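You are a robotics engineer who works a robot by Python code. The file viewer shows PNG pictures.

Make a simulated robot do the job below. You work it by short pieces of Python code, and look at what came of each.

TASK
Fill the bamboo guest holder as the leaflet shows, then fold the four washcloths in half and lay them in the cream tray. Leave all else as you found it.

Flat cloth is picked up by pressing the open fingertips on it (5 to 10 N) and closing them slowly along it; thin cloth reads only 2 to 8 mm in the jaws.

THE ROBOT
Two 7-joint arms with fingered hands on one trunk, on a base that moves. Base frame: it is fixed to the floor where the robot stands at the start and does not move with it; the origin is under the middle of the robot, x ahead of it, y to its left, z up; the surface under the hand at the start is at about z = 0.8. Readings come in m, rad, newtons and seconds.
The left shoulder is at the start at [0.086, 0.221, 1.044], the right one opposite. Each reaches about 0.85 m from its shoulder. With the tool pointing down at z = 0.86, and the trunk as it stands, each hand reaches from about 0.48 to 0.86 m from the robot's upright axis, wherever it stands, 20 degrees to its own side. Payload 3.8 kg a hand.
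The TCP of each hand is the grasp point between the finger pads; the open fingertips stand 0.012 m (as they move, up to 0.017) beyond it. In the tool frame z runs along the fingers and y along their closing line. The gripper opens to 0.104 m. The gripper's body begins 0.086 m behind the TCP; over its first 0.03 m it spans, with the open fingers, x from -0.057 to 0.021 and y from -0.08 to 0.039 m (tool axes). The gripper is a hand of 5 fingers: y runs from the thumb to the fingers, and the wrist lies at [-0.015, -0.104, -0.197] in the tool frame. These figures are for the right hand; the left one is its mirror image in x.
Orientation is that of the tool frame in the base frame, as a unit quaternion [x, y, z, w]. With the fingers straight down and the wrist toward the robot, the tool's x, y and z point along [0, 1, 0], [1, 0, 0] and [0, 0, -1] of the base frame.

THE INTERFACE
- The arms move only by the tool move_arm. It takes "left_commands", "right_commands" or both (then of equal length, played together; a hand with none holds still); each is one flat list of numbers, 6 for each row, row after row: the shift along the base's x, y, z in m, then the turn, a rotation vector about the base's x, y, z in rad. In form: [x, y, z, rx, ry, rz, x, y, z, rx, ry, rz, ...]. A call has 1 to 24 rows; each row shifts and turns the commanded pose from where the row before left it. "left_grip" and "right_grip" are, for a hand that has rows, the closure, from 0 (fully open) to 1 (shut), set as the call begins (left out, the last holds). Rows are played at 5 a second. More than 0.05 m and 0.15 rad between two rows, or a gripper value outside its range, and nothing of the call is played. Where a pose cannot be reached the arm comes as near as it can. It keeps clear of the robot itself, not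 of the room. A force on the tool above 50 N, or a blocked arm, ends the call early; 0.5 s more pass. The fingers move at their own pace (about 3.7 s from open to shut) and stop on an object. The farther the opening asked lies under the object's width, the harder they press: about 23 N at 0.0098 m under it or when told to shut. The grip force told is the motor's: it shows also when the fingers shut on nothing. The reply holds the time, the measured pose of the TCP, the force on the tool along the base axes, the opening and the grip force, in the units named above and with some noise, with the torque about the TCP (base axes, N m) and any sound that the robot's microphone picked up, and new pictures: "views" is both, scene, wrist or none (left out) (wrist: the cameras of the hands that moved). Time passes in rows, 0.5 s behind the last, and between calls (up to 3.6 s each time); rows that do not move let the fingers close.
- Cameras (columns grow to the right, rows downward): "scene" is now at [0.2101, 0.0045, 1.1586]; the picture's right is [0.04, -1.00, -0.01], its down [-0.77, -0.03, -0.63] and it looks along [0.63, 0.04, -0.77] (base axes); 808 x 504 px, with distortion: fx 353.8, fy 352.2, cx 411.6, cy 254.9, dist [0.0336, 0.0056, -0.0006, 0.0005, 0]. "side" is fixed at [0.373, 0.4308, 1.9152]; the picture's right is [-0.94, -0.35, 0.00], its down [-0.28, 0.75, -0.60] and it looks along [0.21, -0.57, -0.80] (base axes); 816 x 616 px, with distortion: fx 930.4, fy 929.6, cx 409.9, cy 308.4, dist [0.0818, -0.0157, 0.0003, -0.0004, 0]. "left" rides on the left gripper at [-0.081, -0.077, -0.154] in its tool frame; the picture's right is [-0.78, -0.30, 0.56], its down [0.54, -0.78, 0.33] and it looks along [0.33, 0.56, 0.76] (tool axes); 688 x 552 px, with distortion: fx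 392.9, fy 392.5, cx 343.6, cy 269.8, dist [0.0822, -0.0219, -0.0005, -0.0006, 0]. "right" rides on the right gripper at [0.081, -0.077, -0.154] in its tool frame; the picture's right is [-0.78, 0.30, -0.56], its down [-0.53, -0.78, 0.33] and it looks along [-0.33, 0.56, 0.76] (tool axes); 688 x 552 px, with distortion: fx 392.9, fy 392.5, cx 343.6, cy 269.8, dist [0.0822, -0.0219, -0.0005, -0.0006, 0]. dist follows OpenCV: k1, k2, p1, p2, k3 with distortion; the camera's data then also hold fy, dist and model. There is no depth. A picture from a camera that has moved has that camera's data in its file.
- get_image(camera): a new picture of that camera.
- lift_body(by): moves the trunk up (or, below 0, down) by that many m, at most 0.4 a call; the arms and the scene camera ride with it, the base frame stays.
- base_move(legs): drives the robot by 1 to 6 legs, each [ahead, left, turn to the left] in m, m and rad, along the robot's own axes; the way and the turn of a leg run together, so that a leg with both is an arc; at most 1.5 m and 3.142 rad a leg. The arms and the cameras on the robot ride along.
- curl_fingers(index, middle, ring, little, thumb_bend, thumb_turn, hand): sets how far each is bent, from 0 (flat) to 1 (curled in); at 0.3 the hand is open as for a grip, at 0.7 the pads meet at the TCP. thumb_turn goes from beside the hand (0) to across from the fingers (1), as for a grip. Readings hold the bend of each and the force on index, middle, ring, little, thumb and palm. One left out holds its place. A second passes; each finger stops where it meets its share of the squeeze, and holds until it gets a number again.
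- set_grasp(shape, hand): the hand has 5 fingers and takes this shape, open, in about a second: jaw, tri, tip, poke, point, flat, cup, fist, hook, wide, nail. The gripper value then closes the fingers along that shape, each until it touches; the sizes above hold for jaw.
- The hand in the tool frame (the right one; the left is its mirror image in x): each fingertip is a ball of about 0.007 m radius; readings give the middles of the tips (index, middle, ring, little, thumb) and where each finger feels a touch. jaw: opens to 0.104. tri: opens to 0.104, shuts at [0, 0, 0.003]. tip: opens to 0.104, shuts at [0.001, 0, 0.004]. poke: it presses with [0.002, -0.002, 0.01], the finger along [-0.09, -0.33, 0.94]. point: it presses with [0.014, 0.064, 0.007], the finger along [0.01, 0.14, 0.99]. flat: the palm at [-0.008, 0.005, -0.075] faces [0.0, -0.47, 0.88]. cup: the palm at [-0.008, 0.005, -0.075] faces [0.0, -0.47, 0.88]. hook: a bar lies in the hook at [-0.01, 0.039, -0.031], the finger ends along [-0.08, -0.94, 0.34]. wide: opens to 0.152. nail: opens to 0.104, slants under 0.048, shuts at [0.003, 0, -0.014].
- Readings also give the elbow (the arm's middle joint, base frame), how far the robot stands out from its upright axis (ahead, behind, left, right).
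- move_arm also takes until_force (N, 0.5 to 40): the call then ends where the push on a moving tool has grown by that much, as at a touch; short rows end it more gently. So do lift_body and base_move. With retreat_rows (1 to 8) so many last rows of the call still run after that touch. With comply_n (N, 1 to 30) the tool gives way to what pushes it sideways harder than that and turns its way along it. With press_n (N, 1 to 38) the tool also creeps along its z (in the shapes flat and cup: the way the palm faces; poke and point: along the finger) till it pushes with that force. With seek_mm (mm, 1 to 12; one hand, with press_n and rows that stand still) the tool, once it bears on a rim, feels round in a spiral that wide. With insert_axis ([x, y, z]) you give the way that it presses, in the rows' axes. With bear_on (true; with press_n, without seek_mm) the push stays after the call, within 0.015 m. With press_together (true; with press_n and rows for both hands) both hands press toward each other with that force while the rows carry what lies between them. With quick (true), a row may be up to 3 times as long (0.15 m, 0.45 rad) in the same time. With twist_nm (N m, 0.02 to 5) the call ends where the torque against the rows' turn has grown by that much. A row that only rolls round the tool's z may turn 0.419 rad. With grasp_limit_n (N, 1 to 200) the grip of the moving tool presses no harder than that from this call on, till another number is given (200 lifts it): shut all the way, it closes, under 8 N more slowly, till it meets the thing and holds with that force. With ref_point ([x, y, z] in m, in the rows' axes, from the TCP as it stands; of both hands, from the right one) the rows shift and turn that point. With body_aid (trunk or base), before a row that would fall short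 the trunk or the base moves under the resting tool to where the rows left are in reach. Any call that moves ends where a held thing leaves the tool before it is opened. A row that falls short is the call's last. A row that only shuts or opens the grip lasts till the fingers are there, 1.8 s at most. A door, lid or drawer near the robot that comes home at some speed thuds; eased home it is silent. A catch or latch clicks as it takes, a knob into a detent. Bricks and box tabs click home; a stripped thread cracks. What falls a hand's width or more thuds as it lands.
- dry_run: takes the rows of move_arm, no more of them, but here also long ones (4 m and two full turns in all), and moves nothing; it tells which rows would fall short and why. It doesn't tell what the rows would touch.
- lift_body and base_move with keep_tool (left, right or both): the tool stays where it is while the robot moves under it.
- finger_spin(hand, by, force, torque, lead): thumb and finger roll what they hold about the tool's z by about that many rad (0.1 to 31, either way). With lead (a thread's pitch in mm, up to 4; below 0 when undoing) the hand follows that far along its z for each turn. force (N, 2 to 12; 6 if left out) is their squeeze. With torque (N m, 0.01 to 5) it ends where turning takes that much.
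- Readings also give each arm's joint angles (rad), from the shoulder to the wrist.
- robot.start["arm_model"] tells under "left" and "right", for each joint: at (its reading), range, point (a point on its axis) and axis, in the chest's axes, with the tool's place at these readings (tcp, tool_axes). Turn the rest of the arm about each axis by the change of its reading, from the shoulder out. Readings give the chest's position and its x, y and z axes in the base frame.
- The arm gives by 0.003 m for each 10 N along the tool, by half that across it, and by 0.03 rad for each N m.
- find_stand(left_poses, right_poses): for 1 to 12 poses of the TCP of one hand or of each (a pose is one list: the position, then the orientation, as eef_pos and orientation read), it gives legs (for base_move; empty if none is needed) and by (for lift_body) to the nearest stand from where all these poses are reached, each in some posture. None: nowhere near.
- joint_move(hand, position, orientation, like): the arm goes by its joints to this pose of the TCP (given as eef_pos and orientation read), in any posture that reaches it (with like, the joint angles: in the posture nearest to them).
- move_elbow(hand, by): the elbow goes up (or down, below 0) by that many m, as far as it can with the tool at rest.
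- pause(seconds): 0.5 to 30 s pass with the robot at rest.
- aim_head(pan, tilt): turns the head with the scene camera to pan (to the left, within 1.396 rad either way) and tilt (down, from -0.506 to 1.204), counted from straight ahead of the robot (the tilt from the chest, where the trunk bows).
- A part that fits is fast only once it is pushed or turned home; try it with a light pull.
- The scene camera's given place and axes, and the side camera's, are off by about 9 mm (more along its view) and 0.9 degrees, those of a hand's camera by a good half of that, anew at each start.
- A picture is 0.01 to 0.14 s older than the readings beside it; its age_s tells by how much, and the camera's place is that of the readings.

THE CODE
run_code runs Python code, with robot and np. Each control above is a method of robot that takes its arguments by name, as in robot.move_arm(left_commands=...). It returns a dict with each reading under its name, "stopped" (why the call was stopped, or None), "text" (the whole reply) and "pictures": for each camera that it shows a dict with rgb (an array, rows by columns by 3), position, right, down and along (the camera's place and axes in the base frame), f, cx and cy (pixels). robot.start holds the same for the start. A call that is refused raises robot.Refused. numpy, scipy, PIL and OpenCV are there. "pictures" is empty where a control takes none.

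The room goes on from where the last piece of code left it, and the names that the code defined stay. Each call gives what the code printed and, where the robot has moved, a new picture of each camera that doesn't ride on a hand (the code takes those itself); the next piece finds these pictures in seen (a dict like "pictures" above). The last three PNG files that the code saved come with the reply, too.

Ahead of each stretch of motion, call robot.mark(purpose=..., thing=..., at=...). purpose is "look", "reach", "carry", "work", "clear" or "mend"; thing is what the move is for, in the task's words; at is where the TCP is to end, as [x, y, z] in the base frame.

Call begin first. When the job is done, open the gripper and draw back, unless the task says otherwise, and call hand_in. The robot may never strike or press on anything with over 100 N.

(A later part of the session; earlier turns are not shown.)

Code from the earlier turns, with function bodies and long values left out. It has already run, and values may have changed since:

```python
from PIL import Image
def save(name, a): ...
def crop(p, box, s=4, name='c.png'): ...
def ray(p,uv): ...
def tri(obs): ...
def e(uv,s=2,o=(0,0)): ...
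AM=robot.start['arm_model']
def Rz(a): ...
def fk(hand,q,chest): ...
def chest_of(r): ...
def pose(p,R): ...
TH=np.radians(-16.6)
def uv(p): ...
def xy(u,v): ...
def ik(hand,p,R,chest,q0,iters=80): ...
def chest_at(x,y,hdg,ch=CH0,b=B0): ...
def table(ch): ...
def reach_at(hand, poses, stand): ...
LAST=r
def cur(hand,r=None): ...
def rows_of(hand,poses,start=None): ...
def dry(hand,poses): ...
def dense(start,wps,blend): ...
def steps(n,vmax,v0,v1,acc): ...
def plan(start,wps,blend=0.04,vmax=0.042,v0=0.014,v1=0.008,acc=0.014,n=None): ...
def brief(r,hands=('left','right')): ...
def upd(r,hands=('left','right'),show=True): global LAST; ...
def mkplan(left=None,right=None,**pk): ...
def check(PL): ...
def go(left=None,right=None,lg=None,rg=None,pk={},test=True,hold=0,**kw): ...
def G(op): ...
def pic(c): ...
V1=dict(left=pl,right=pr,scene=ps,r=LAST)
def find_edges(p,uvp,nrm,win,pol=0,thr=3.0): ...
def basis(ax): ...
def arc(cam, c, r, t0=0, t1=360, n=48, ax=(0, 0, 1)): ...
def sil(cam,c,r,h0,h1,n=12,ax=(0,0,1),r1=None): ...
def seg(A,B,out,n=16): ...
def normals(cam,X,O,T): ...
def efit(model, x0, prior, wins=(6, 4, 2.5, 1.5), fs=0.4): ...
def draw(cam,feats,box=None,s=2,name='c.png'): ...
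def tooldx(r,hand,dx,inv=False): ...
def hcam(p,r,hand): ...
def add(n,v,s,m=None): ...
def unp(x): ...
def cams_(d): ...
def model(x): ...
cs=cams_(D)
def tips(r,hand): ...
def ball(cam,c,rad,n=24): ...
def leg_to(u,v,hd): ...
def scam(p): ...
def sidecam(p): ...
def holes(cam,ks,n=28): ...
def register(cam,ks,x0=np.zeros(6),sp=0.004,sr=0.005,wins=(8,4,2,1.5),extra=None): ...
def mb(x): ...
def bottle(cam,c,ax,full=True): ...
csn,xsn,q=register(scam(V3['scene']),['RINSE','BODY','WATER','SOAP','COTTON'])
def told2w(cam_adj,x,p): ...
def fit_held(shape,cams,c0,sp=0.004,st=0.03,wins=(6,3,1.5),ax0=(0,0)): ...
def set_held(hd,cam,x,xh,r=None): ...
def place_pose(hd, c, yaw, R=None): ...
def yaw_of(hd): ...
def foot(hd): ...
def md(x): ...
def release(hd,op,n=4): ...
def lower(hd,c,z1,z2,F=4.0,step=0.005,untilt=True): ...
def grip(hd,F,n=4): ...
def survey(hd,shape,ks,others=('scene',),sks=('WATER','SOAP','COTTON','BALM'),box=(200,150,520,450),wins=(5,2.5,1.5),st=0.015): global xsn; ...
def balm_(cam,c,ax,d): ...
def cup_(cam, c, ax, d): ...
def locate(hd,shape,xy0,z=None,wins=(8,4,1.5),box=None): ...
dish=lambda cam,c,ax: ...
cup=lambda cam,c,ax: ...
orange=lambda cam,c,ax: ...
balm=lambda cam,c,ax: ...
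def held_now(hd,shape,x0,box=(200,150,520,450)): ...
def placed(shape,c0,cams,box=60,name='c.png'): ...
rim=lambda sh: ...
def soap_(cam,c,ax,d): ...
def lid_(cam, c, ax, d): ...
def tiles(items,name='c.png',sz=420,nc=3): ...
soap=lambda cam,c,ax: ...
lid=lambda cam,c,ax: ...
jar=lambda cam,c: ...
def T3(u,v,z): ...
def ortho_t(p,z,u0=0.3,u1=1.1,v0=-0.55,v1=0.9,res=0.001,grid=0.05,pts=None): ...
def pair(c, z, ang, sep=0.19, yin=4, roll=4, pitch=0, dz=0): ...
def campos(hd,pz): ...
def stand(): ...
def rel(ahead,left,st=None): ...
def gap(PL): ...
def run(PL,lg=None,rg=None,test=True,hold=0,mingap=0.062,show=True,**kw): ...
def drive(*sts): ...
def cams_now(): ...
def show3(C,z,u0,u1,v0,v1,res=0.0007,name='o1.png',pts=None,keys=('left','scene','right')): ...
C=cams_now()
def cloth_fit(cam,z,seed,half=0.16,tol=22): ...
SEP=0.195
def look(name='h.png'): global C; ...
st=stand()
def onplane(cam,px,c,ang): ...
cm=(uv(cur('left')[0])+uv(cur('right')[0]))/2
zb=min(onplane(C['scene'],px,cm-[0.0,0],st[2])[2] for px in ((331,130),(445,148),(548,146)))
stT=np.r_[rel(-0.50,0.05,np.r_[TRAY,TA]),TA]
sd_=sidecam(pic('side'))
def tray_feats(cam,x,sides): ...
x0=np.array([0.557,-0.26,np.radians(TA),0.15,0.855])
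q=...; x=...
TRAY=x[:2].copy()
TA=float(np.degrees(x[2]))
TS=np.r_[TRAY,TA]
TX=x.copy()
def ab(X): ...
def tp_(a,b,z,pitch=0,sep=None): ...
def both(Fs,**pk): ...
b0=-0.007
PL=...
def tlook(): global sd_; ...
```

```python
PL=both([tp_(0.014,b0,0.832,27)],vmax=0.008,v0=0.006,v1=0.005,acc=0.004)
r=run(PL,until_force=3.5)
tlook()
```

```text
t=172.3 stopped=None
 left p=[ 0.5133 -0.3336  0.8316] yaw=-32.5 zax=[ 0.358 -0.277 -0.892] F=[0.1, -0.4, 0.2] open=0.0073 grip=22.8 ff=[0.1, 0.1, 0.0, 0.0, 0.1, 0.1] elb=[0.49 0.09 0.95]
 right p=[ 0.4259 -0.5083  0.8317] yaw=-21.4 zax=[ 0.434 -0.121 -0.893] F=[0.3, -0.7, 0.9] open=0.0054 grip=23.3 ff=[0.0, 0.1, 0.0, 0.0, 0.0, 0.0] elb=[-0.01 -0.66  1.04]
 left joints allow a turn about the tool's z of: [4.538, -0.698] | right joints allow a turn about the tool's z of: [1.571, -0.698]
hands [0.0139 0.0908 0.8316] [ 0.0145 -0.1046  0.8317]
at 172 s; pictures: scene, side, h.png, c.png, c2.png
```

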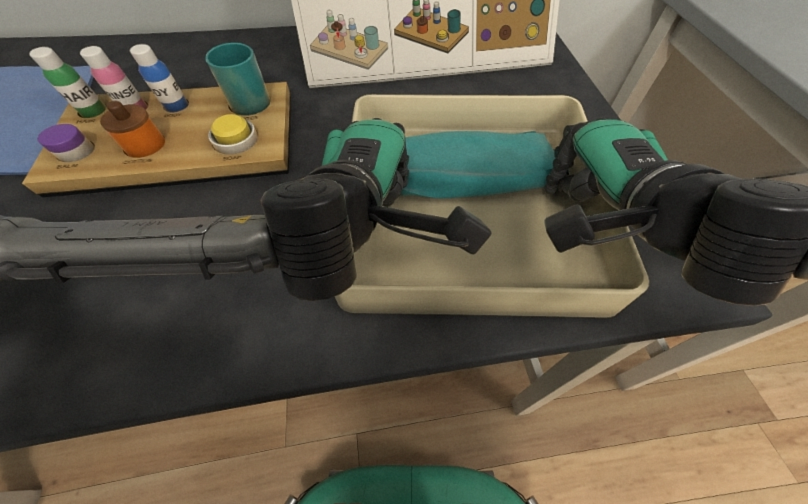

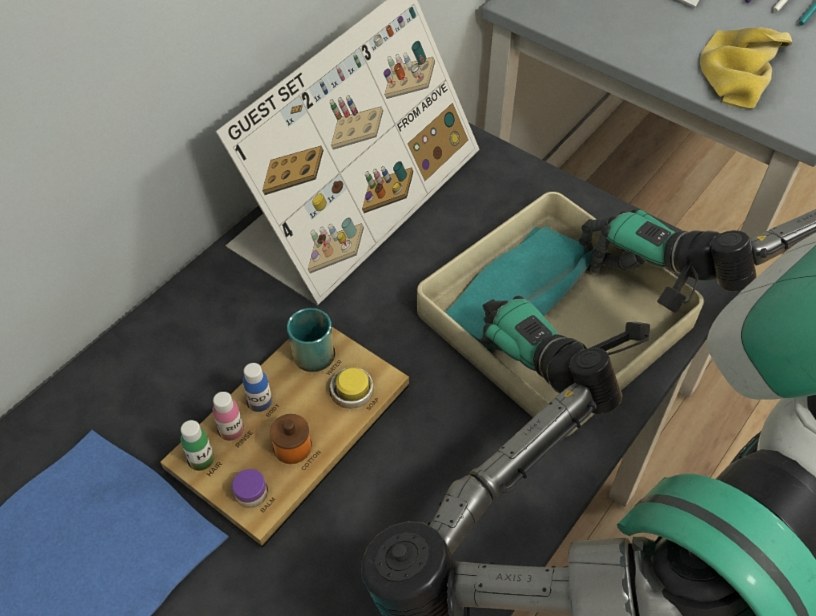

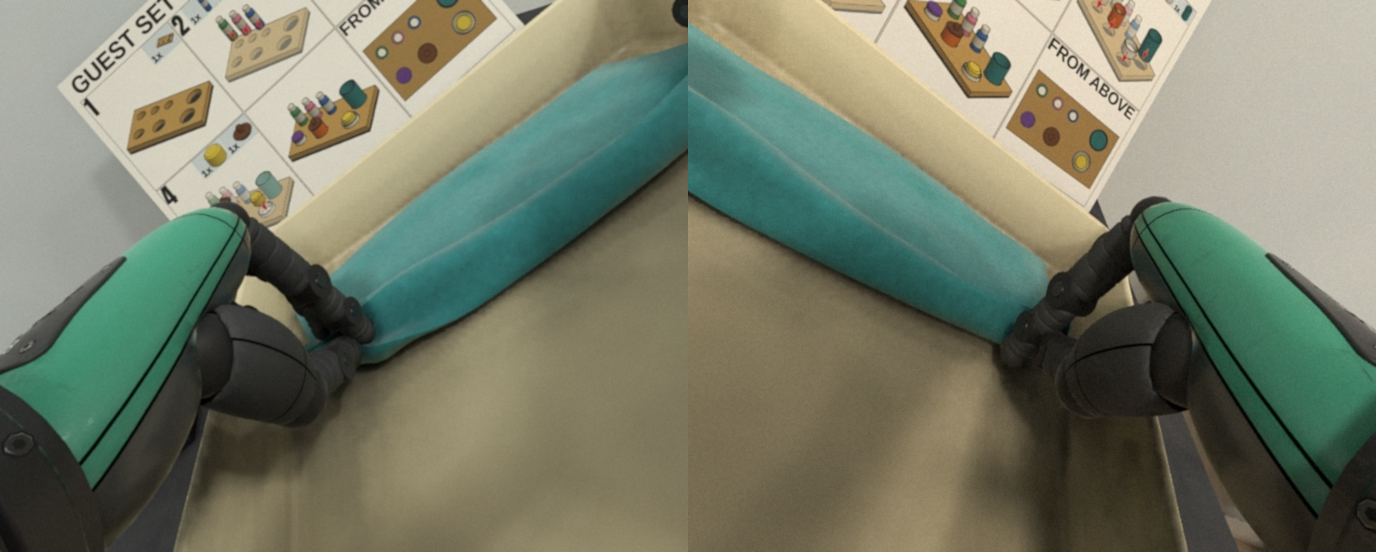

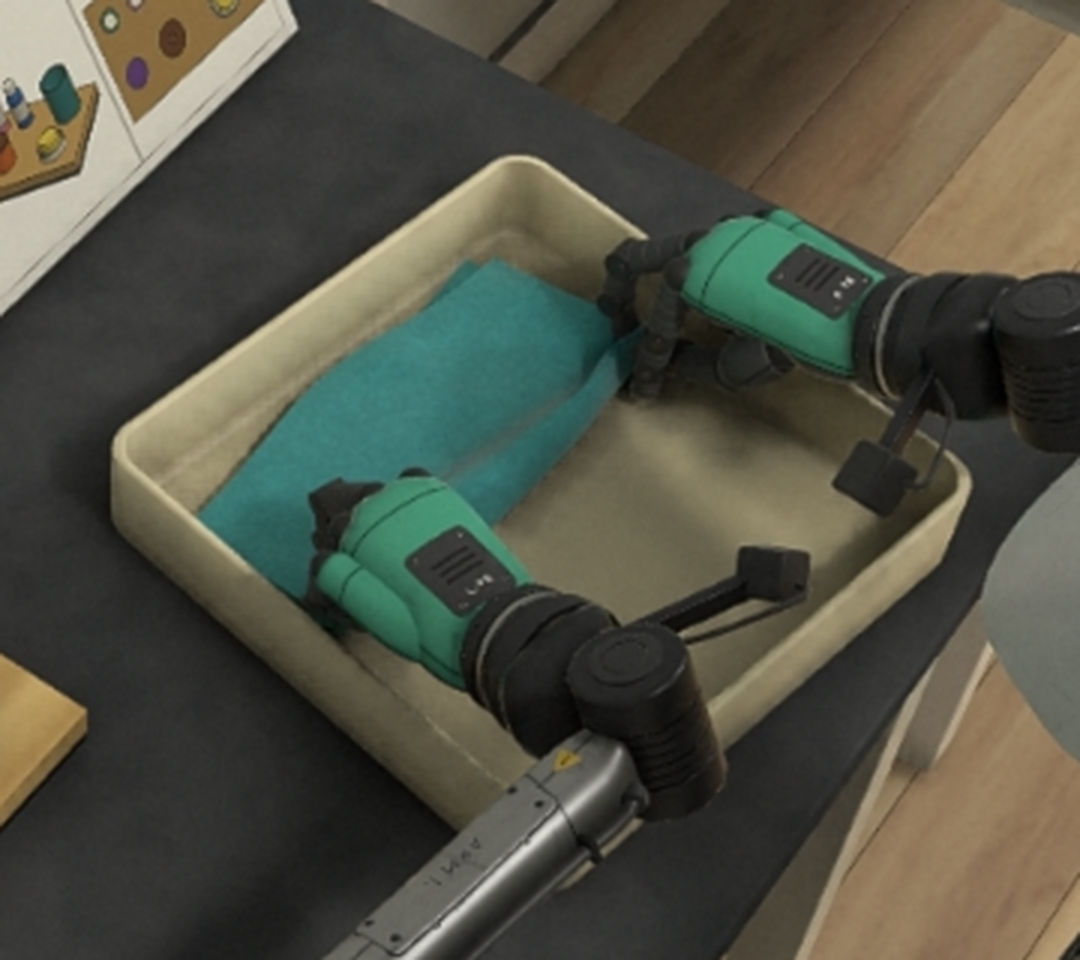

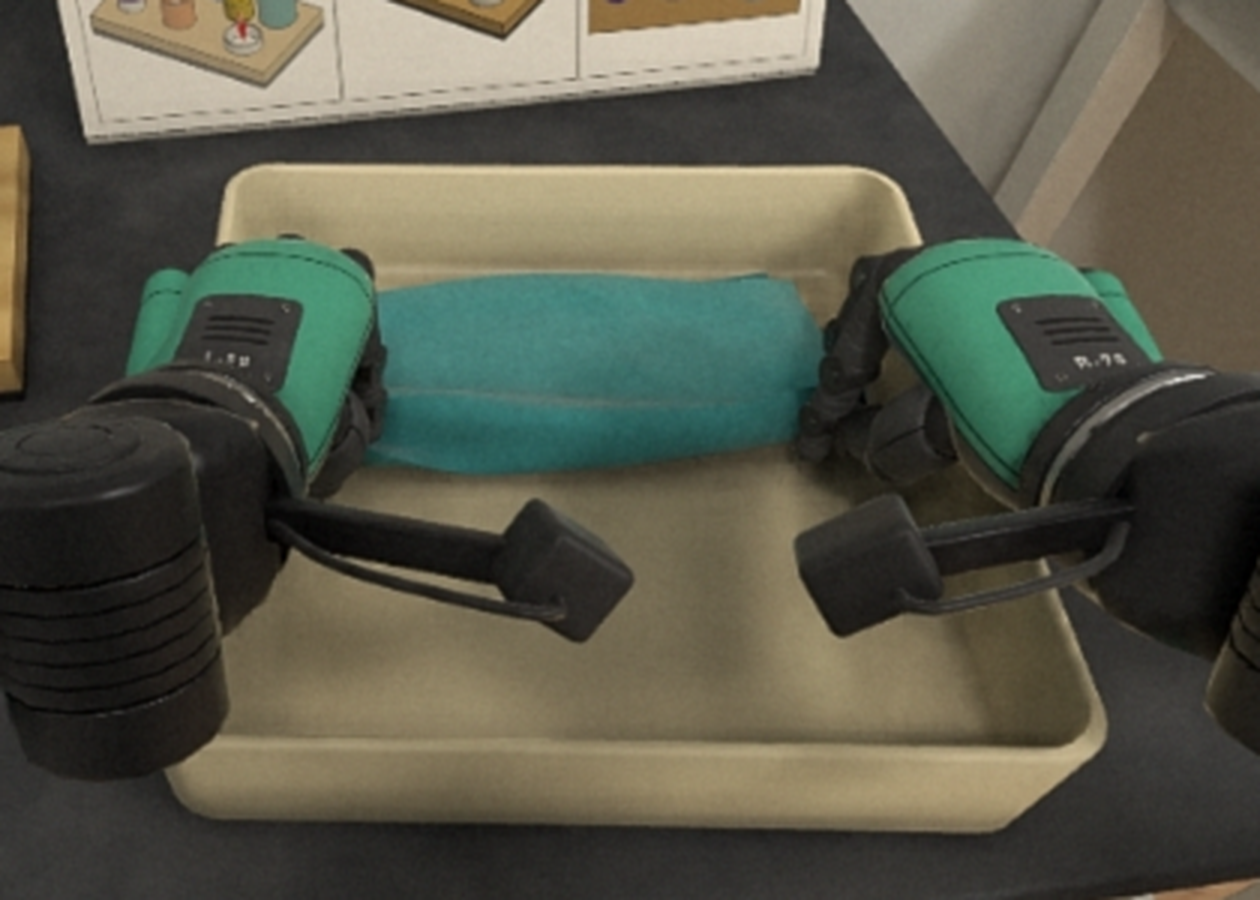

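```python
robot.mark(purpose='clear',thing='teal washcloth',at=list(map(float,tp_(0.0,b0,0.92)['left'][0])))
PL=both([tp_(0.008,b0,0.838,27),tp_(-0.004,b0,0.868,22)],blend=0.005,vmax=0.008,v0=0.001,v1=0.008,acc=0.0008); print(len(PL['left']))
r=run(PL,lg=G(0.055),rg=G(0.055))
tlook()
```

```text
11
Traceback (most recent call last):
  File "code65", line 4, in <module>
    r=run(PL,lg=G(0.055),rg=G(0.055))
  File "code55", line 11, in run
    if 'every row is in reach' not in t or 'fall short' in t: raise RuntimeError(t)
                                                              ^^^^^^^^^^^^^^^^^^^^^
RuntimeError: right hand would fall short: row 5, 7, 9, 11 (row 5: joint 4 at its end (1 is at the shoulder); short by 0.005 m and 0.0 rad; the last pose is in reach with the trunk moved by 0.05 m; with body_aid the robot looks for a place from which the rows are in reach)
left fingertips at the last pose, as now bent (base frame): [[0.495, -0.335, 0.865], [0.513, -0.325, 0.873], [0.489, -0.287, 0.926], [0.492, -0.274, 0.93], [0.495, -0.323, 0.866]]
right fingertips at the last pose, as now bent (base frame): [[0.406, -0.492, 0.866], [0.425, -0.516, 0.875], [0.372, -0.516, 0.927], [0.365, -0.526, 0.93], [0.412, -0.505, 0.873]]
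at 172 s; pictures: scene, side
```

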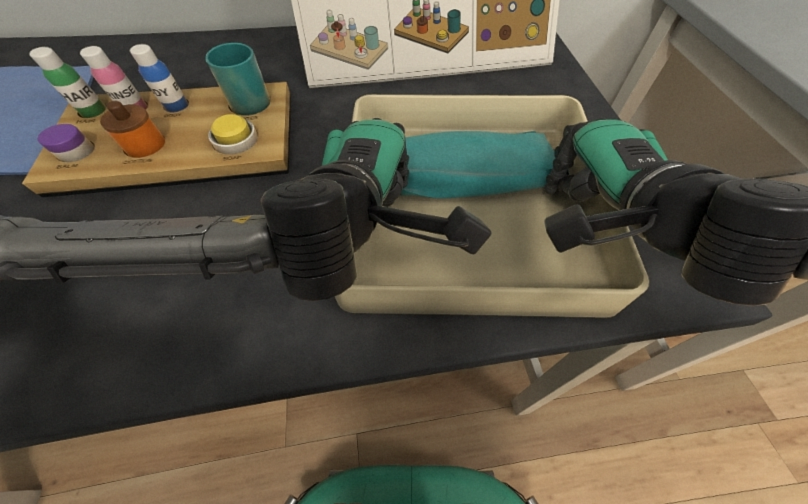

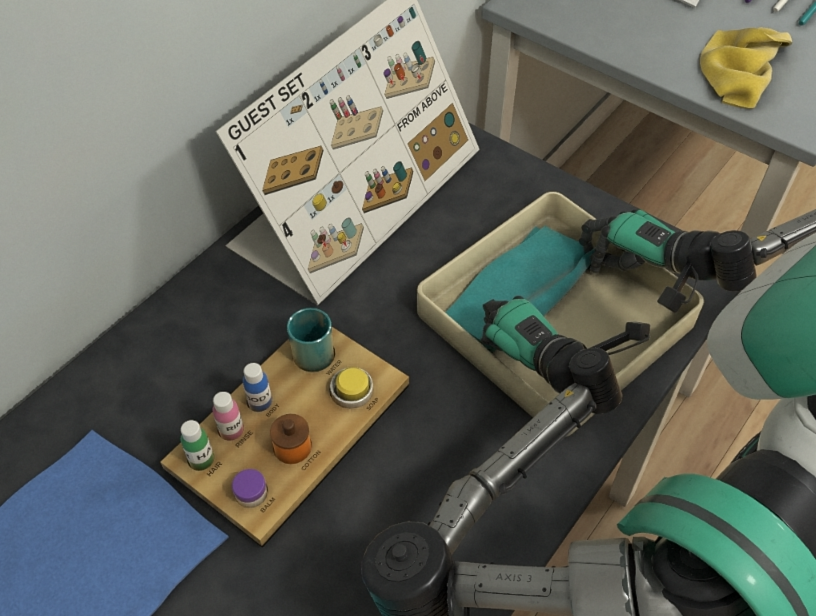

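```python
A=both([tp_(0.010,b0,0.836,24)],vmax=0.003,v0=0.001,v1=0.003,acc=0.001,n=6)
Fb=tp_(0.0,b0,0.872,13)
PL={k:A[k]+plan(A[k][-1],[Fb[k]],vmax=0.014,v0=0.006,v1=0.008,acc=0.004,n=6) for k in A}; print(len(PL['left']))
r=run(PL,lg=G(0.055),rg=G(0.055))
tlook()
```

```text
14
t=175.6 stopped=None
 left p=[ 0.5009 -0.3278  0.8717] yaw=-31.9 zax=[ 0.155 -0.178 -0.972] F=[0.0, -0.4, 0.0] open=0.0552 grip=0.1 ff=[0.0, 0.1, 0.0, 0.1, 0.0, 0.0] elb=[0.5  0.08 0.98]
 right p=[ 0.4126 -0.5025  0.8727] yaw=-21.8 zax=[ 0.233 -0.024 -0.972] F=[0.3, -0.4, 0.3] open=0.0559 grip=0.0 ff=[0.1, 0.0, 0.0, 0.0, 0.0, 0.0] elb=[-0.01 -0.66  1.07]
 left joints allow a turn about the tool's z of: [4.189, -1.571] | right joints allow a turn about the tool's z of: [1.745, -4.014]
hands [0.0002 0.0904 0.8717] [ 0.     -0.1054  0.8727]
at 176 s; pictures: scene, side, h.png, c.png, c2.png
```

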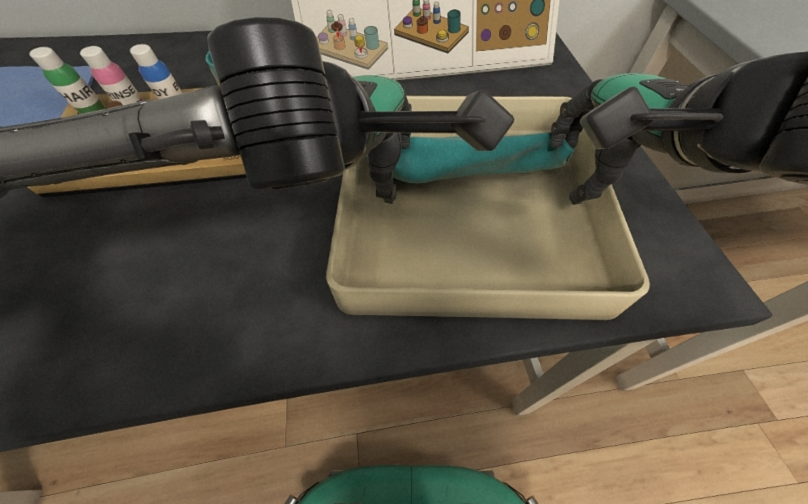

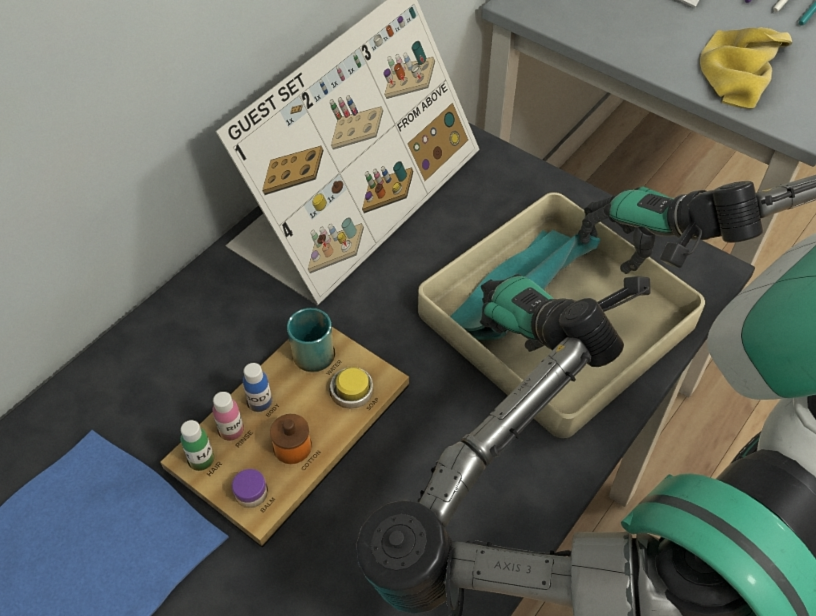

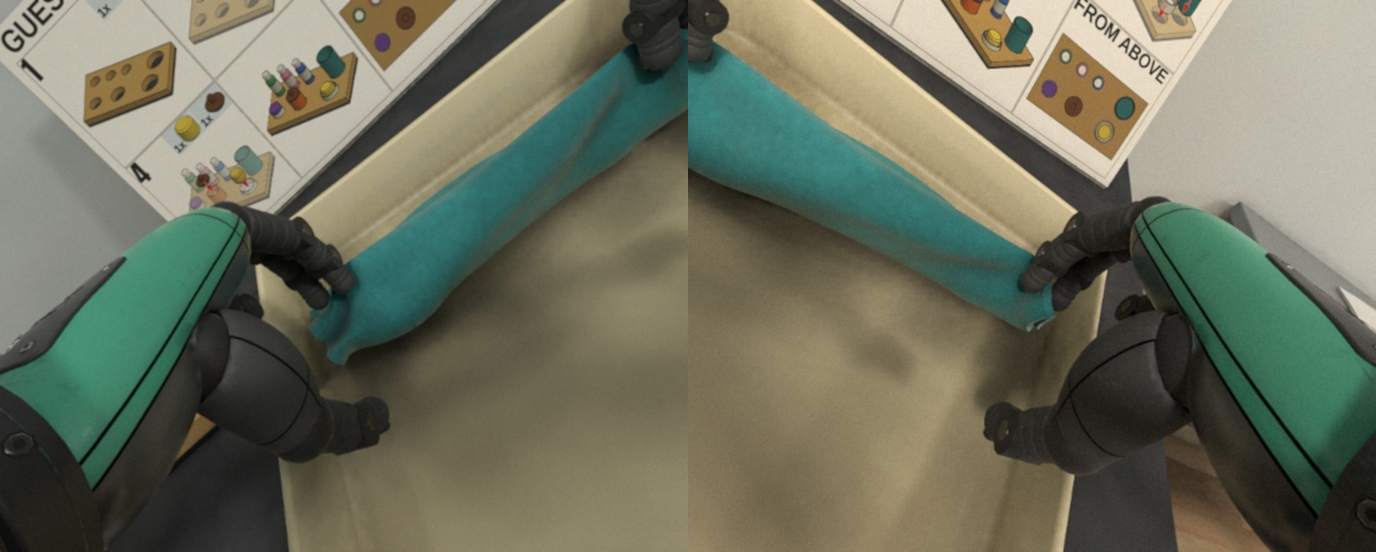

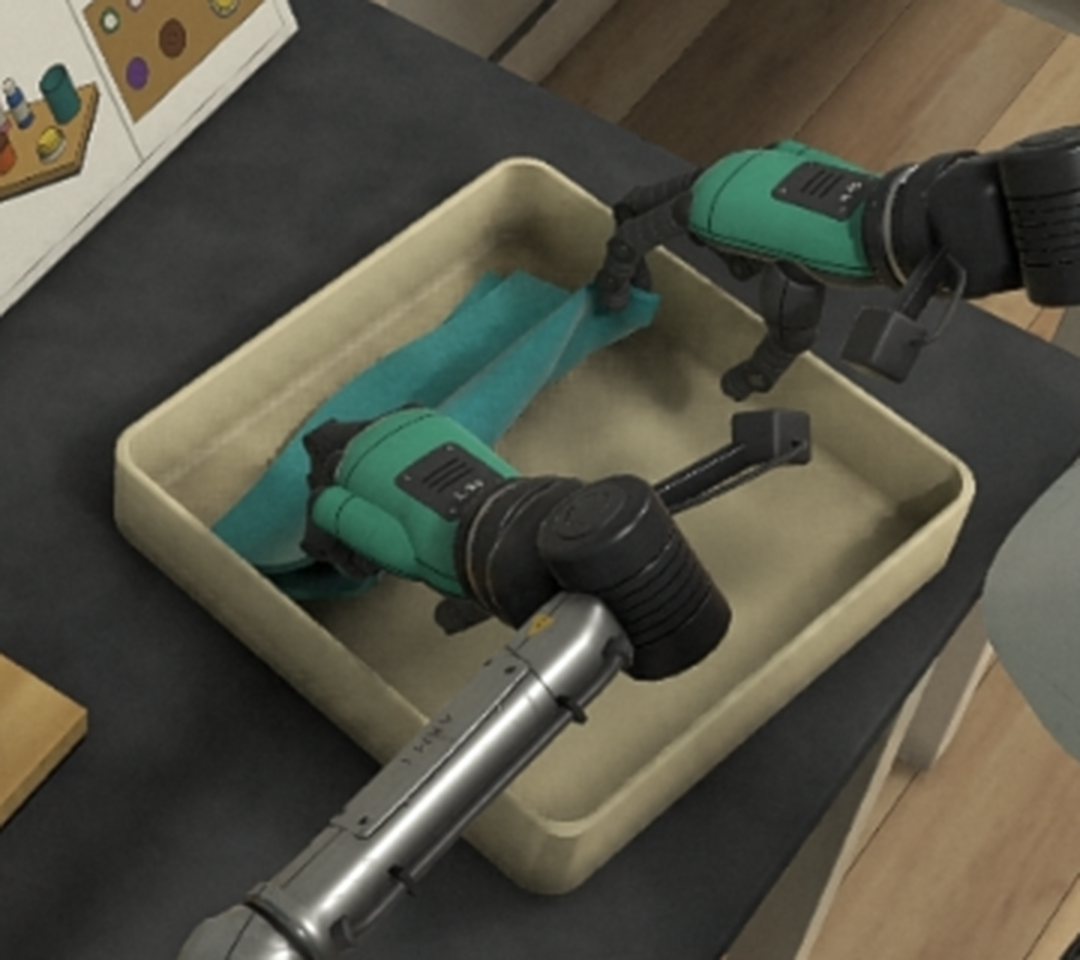

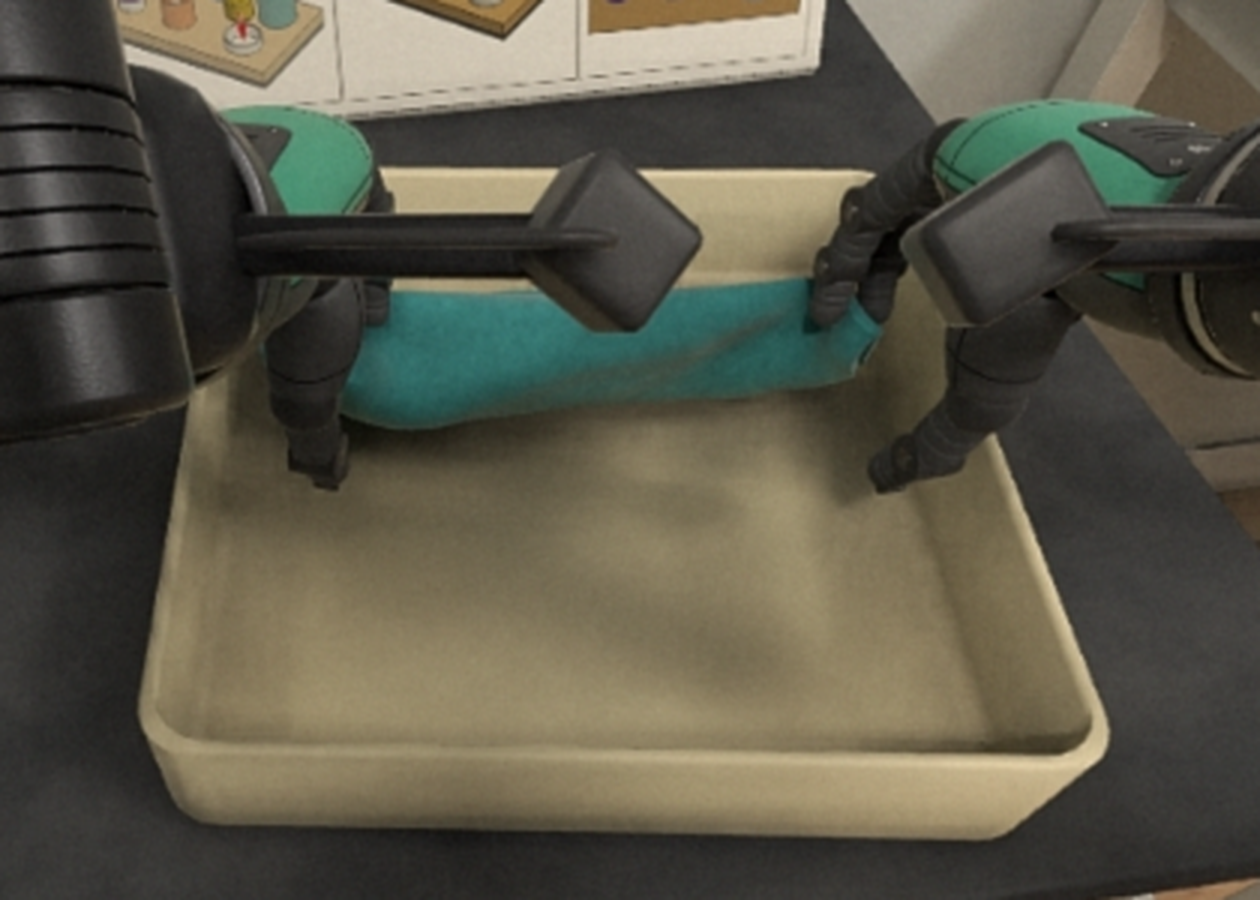

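```python
def bright(a,g=1.8): return np.clip(a.astype('f4')*g,0,255).astype('u1')
def zoomh(name='z.png',s=5,g=1.7):
    a=Image.fromarray(bright(C['left']['rgb'],g)).crop((260,220,420,440)); b=Image.fromarray(bright(C['right']['rgb'],g)).crop((270,220,430,440))
    save(name,np.hstack([np.array(i.resize((160*s,220*s),Image.LANCZOS)) for i in (a,b)]))
zoomh()
print(LAST['left_fingertips'],LAST['right_fingertips'],LAST['left_bend'],LAST['right_bend'])
print([[ab(t) for t in tips(LAST,hd)[[0,1,4]]] for hd in AM])
x,q=efit(lambda x:tray_feats(sd_,x,'fnl')+tray_feats(C['scene'],x,'lr'),TX,lambda x:(x-TX)/np.array([.01,.01,.05,.0003,.0003]),wins=(4,2,1.5)); print(x-TX,q)
```

```text
[[-0.0085, 0.0336, 0.0044], [0.0093, 0.0353, 0.0038], [0.0256, -0.0081, -0.0546], [0.0358, -0.0085, -0.0615], [0.0003, -0.0355, 0.0029]] [[0.0097, 0.0347, 0.0037], [-0.0088, 0.0346, 0.0032], [-0.0245, -0.0072, -0.0544], [-0.0361, -0.0076, -0.0614], [-0.0001, -0.0366, 0.0028]] [0.49, 0.49, 0.95, 0.96, 0.49, 1.0] [0.48, 0.5, 0.95, 0.96, 0.48, 1.0]
[[array([0.0329, 0.0786, 0.8756]), array([0.0362, 0.0962, 0.8753]), array([-0.0336,  0.0935,  0.8608])], [array([ 0.0335, -0.0925,  0.8775]), array([ 0.0352, -0.1109,  0.8768]), array([-0.0349, -0.1084,  0.8617])]]
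[-0.0041  0.0003 -0.0035  0.0006  0.    ] (65, 0.19)
at 176 s; pictures: z.png
```

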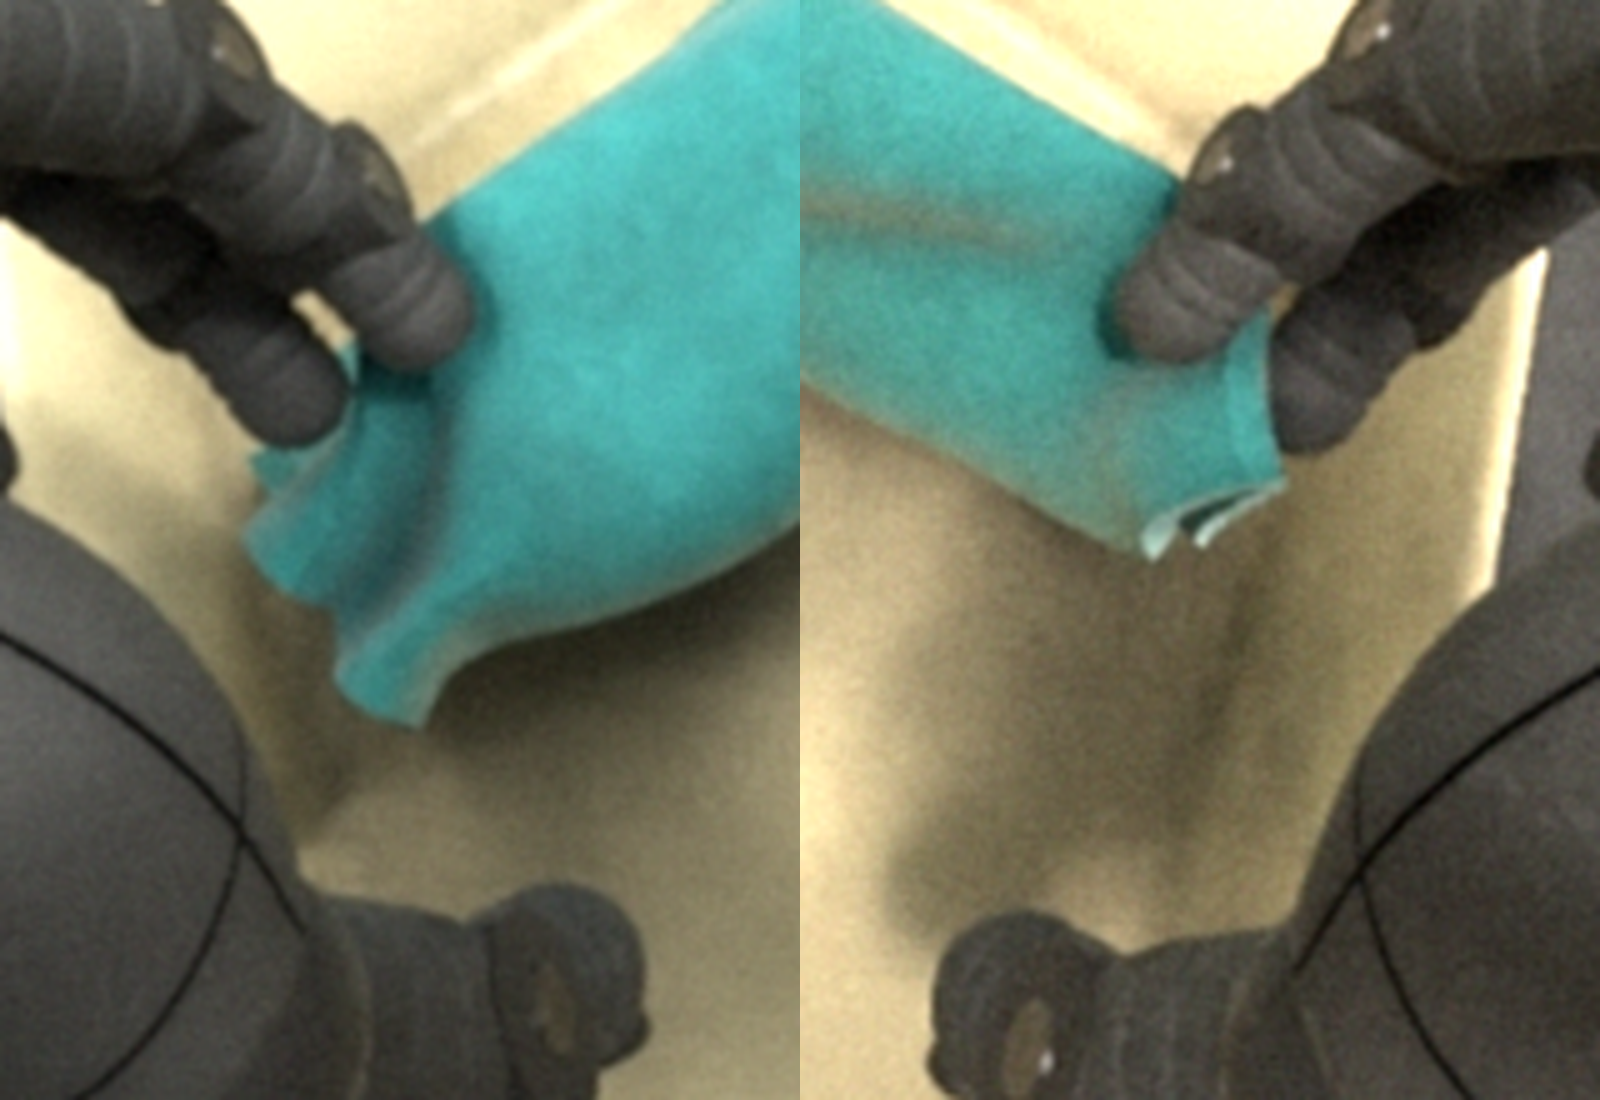

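```python
TX=x.copy(); TX[3]=0.1482; TRAY=TX[:2].copy(); TA=float(np.degrees(TX[2])); TS=np.r_[TRAY,TA]
def crease(cam,x): return [(cam,seg(T3(*rel(x[0],-0.08,TS),x[1]),T3(*rel(x[0],0.08,TS),x[1]),Rz(TH+np.radians(TA))@[1,0,0]),0)]
robot.mark(purpose='mend',thing='teal washcloth',at=list(map(float,tp_(-0.008,b0,0.843)['left'][0])))
PL=both([tp_(-0.008,b0,0.843,6)],vmax=0.012,v0=0.006,v1=0.005,acc=0.004)
r=run(PL,until_force=3.0)
r=upd(robot.curl_fingers(hand='left',index=0.60,middle=0.37),['left']); print(r['left_fingertips'])
r=upd(robot.curl_fingers(hand='right',index=0.60,middle=0.37),['right']); print(r['right_fingertips'])
tlook(); zoomh()
```

```text
t=177.4 stopped=None
 left p=[ 0.4913 -0.3225  0.8432] yaw=-32.2 zax=[ 0.052 -0.119 -0.991] F=[0.1, -0.2, 0.2] open=0.0552 grip=0.0 ff=[0.0, 0.0, 0.0, 0.0, 0.1, 0.0] elb=[0.5  0.08 0.97]
 right p=[ 0.4016 -0.4958  0.8423] yaw=-21.7 zax=[ 0.129  0.027 -0.991] F=[0.1, 0.0, 0.4] open=0.0552 grip=0.0 ff=[0.0, 0.0, 0.1, 0.1, 0.0, 0.0] elb=[ 0.   -0.66  1.07]
 left joints allow a turn about the tool's z of: [4.189, -1.571] | right joints allow a turn about the tool's z of: [1.745, -4.014]
t=178.7 stopped=None
 left p=[ 0.4912 -0.3225  0.8433] yaw=-32.2 zax=[ 0.053 -0.121 -0.991] F=[0.1, -0.3, 0.2] open=0.0413 grip=0.1 ff=[0.0, 0.1, 0.0, 0.1, 0.1, 0.0] elb=[0.5  0.08 0.97]
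[[-0.0063, 0.0202, 0.0041], [0.0111, 0.0498, 0.0031], [0.0256, -0.0081, -0.0546], [0.0358, -0.0085, -0.0615], [0.0003, -0.0355, 0.0029]]
t=179.7 stopped=None
 right p=[ 0.4016 -0.4958  0.8425] yaw=-21.7 zax=[ 0.129  0.027 -0.991] F=[0.1, 0.0, 0.3] open=0.0409 grip=0.1 ff=[0.0, 0.0, 0.0, 0.1, 0.1, 0.0] elb=[ 0.   -0.66  1.07]
[[0.006, 0.0198, 0.0045], [-0.0111, 0.05, 0.0039], [-0.0245, -0.0072, -0.0544], [-0.0361, -0.0076, -0.0614], [-0.0001, -0.0366, 0.0028]]
hands [-0.0071  0.0911  0.8433] [-0.0084 -0.104   0.8425]
at 180 s; pictures: scene, side, c.png, c2.png, z.png
```

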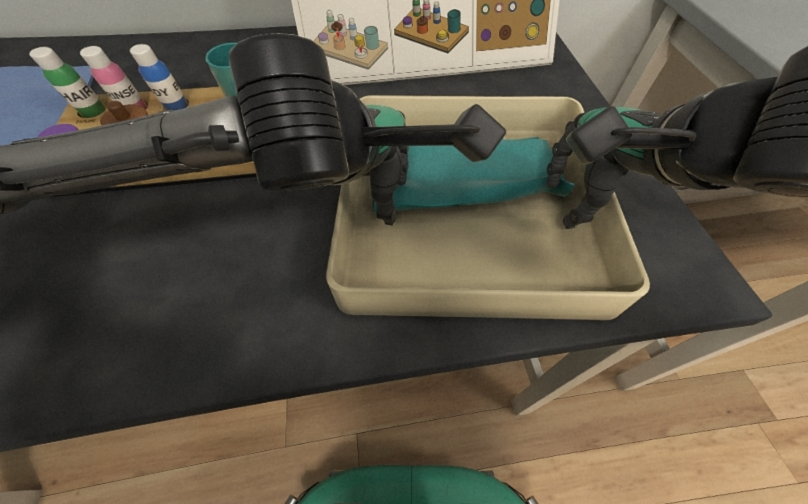

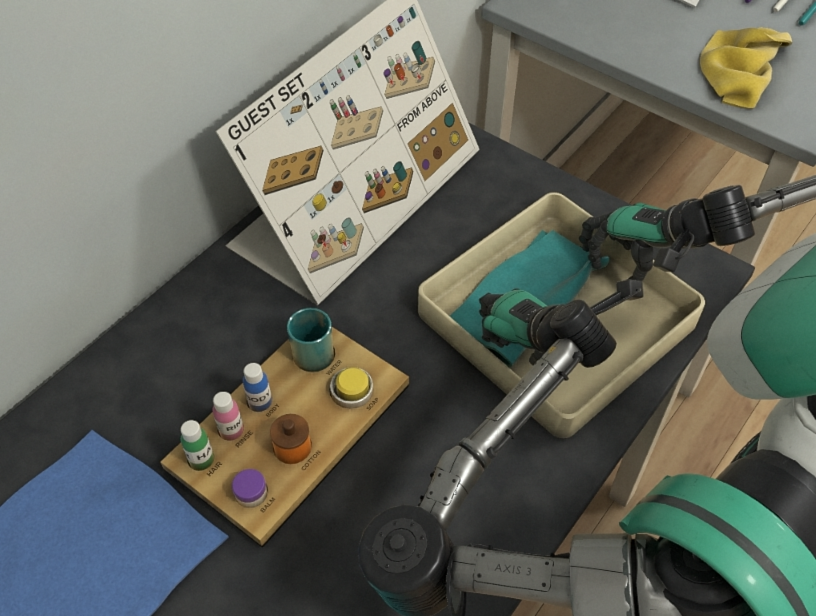

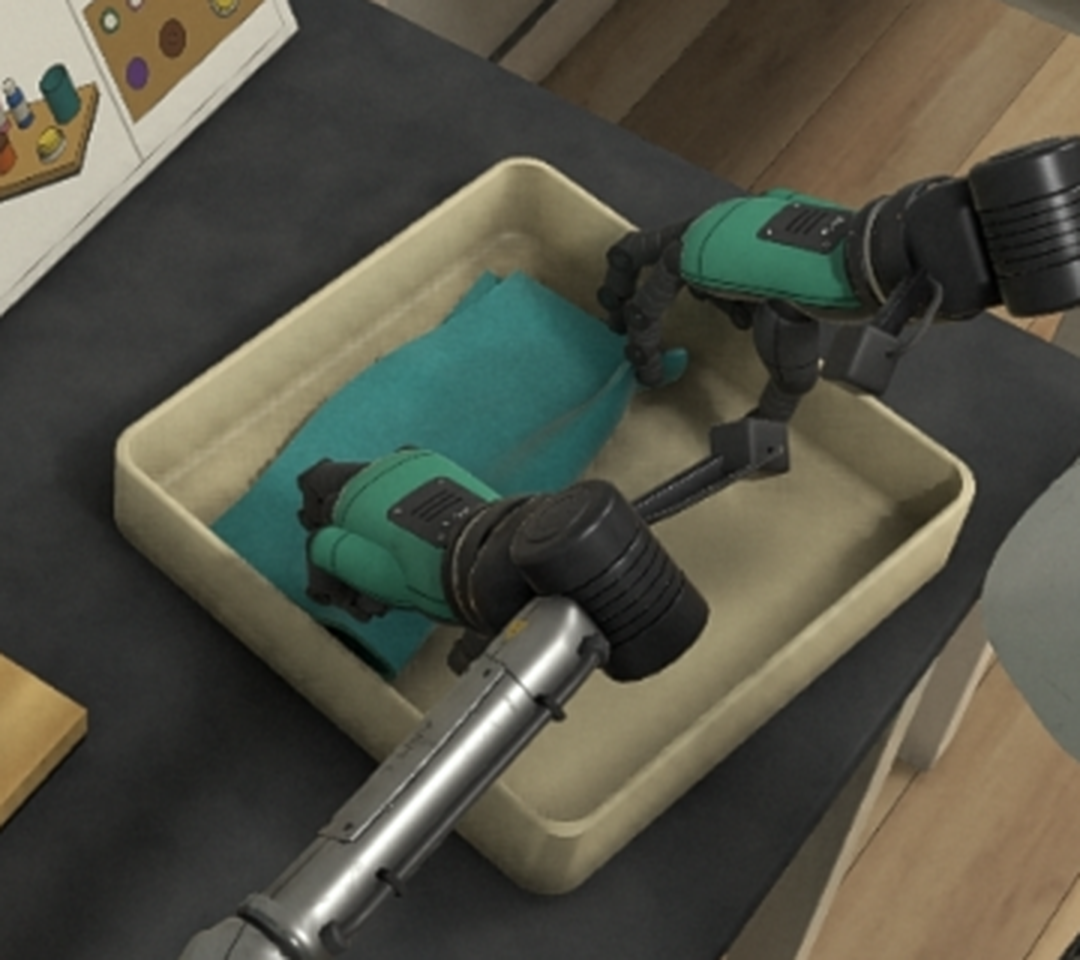

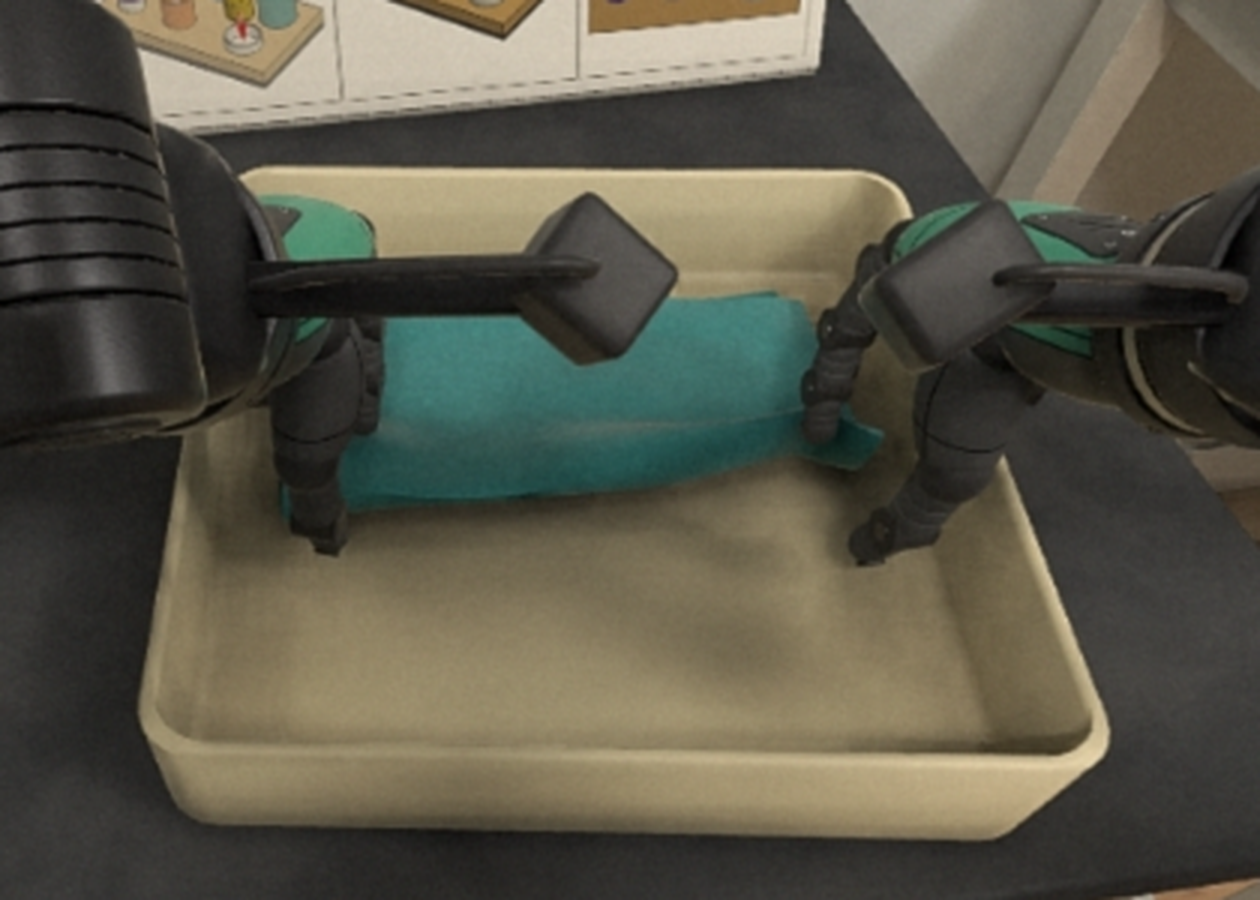

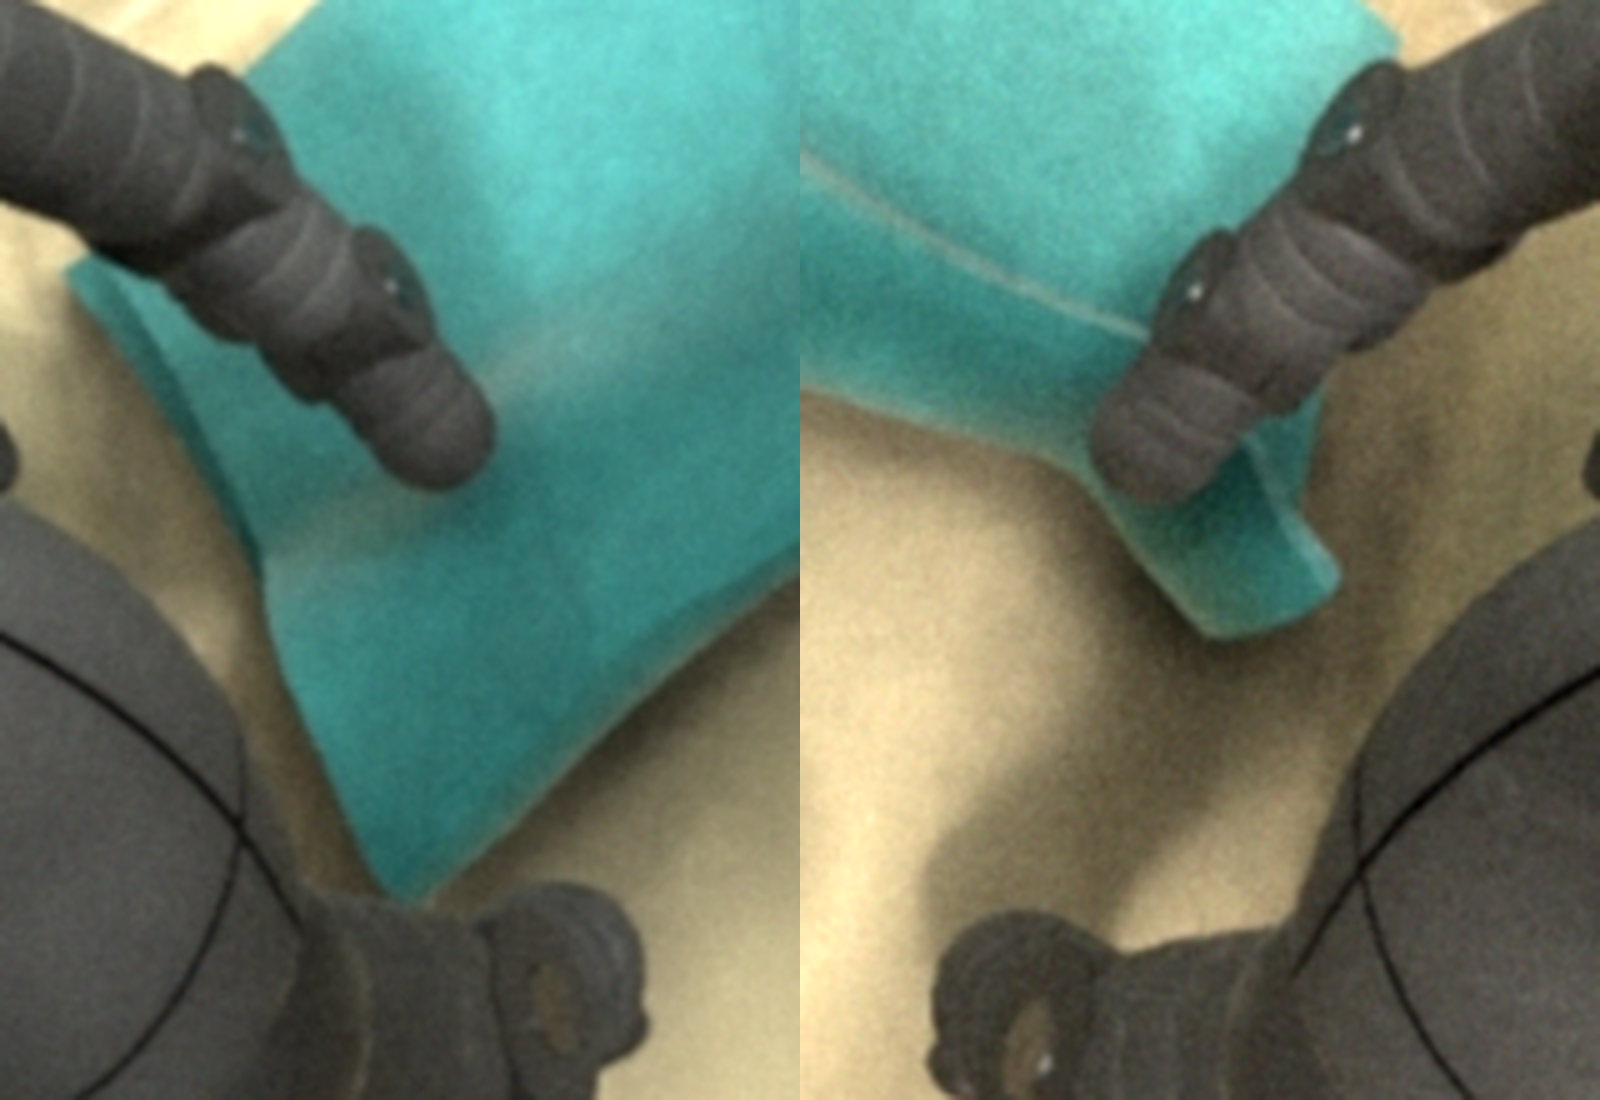

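```python
r=upd(robot.curl_fingers(hand='right',middle=0.15),['right']); print(r['right_fingertips'])
look(); sd_=sidecam(pic('side')); zoomh()
a=Image.fromarray(bright(C['scene']['rgb'],1.5)).crop((510,110,620,220)).resize((770,770),Image.LANCZOS); b=Image.fromarray(bright(sd_['rgb'],1.5)).crop((540,195,650,305)).resize((770,770),Image.LANCZOS)
save('c.png',np.hstack([np.array(a),np.array(b)]))
```

```text
t=181.0 stopped=None
 right p=[ 0.4016 -0.4958  0.8425] yaw=-21.7 zax=[ 0.129  0.027 -0.991] F=[0.0, -0.1, 0.3] open=0.0409 grip=0.2 ff=[0.1, 0.0, 0.1, 0.0, 0.0, 0.1] elb=[ 0.   -0.66  1.07]
[[0.006, 0.0198, 0.0045], [-0.0105, 0.0831, -0.0015], [-0.0245, -0.0072, -0.0544], [-0.0361, -0.0076, -0.0614], [-0.0001, -0.0366, 0.0028]]
at 181 s; pictures: scene, side, h.png, z.png, c.png
```

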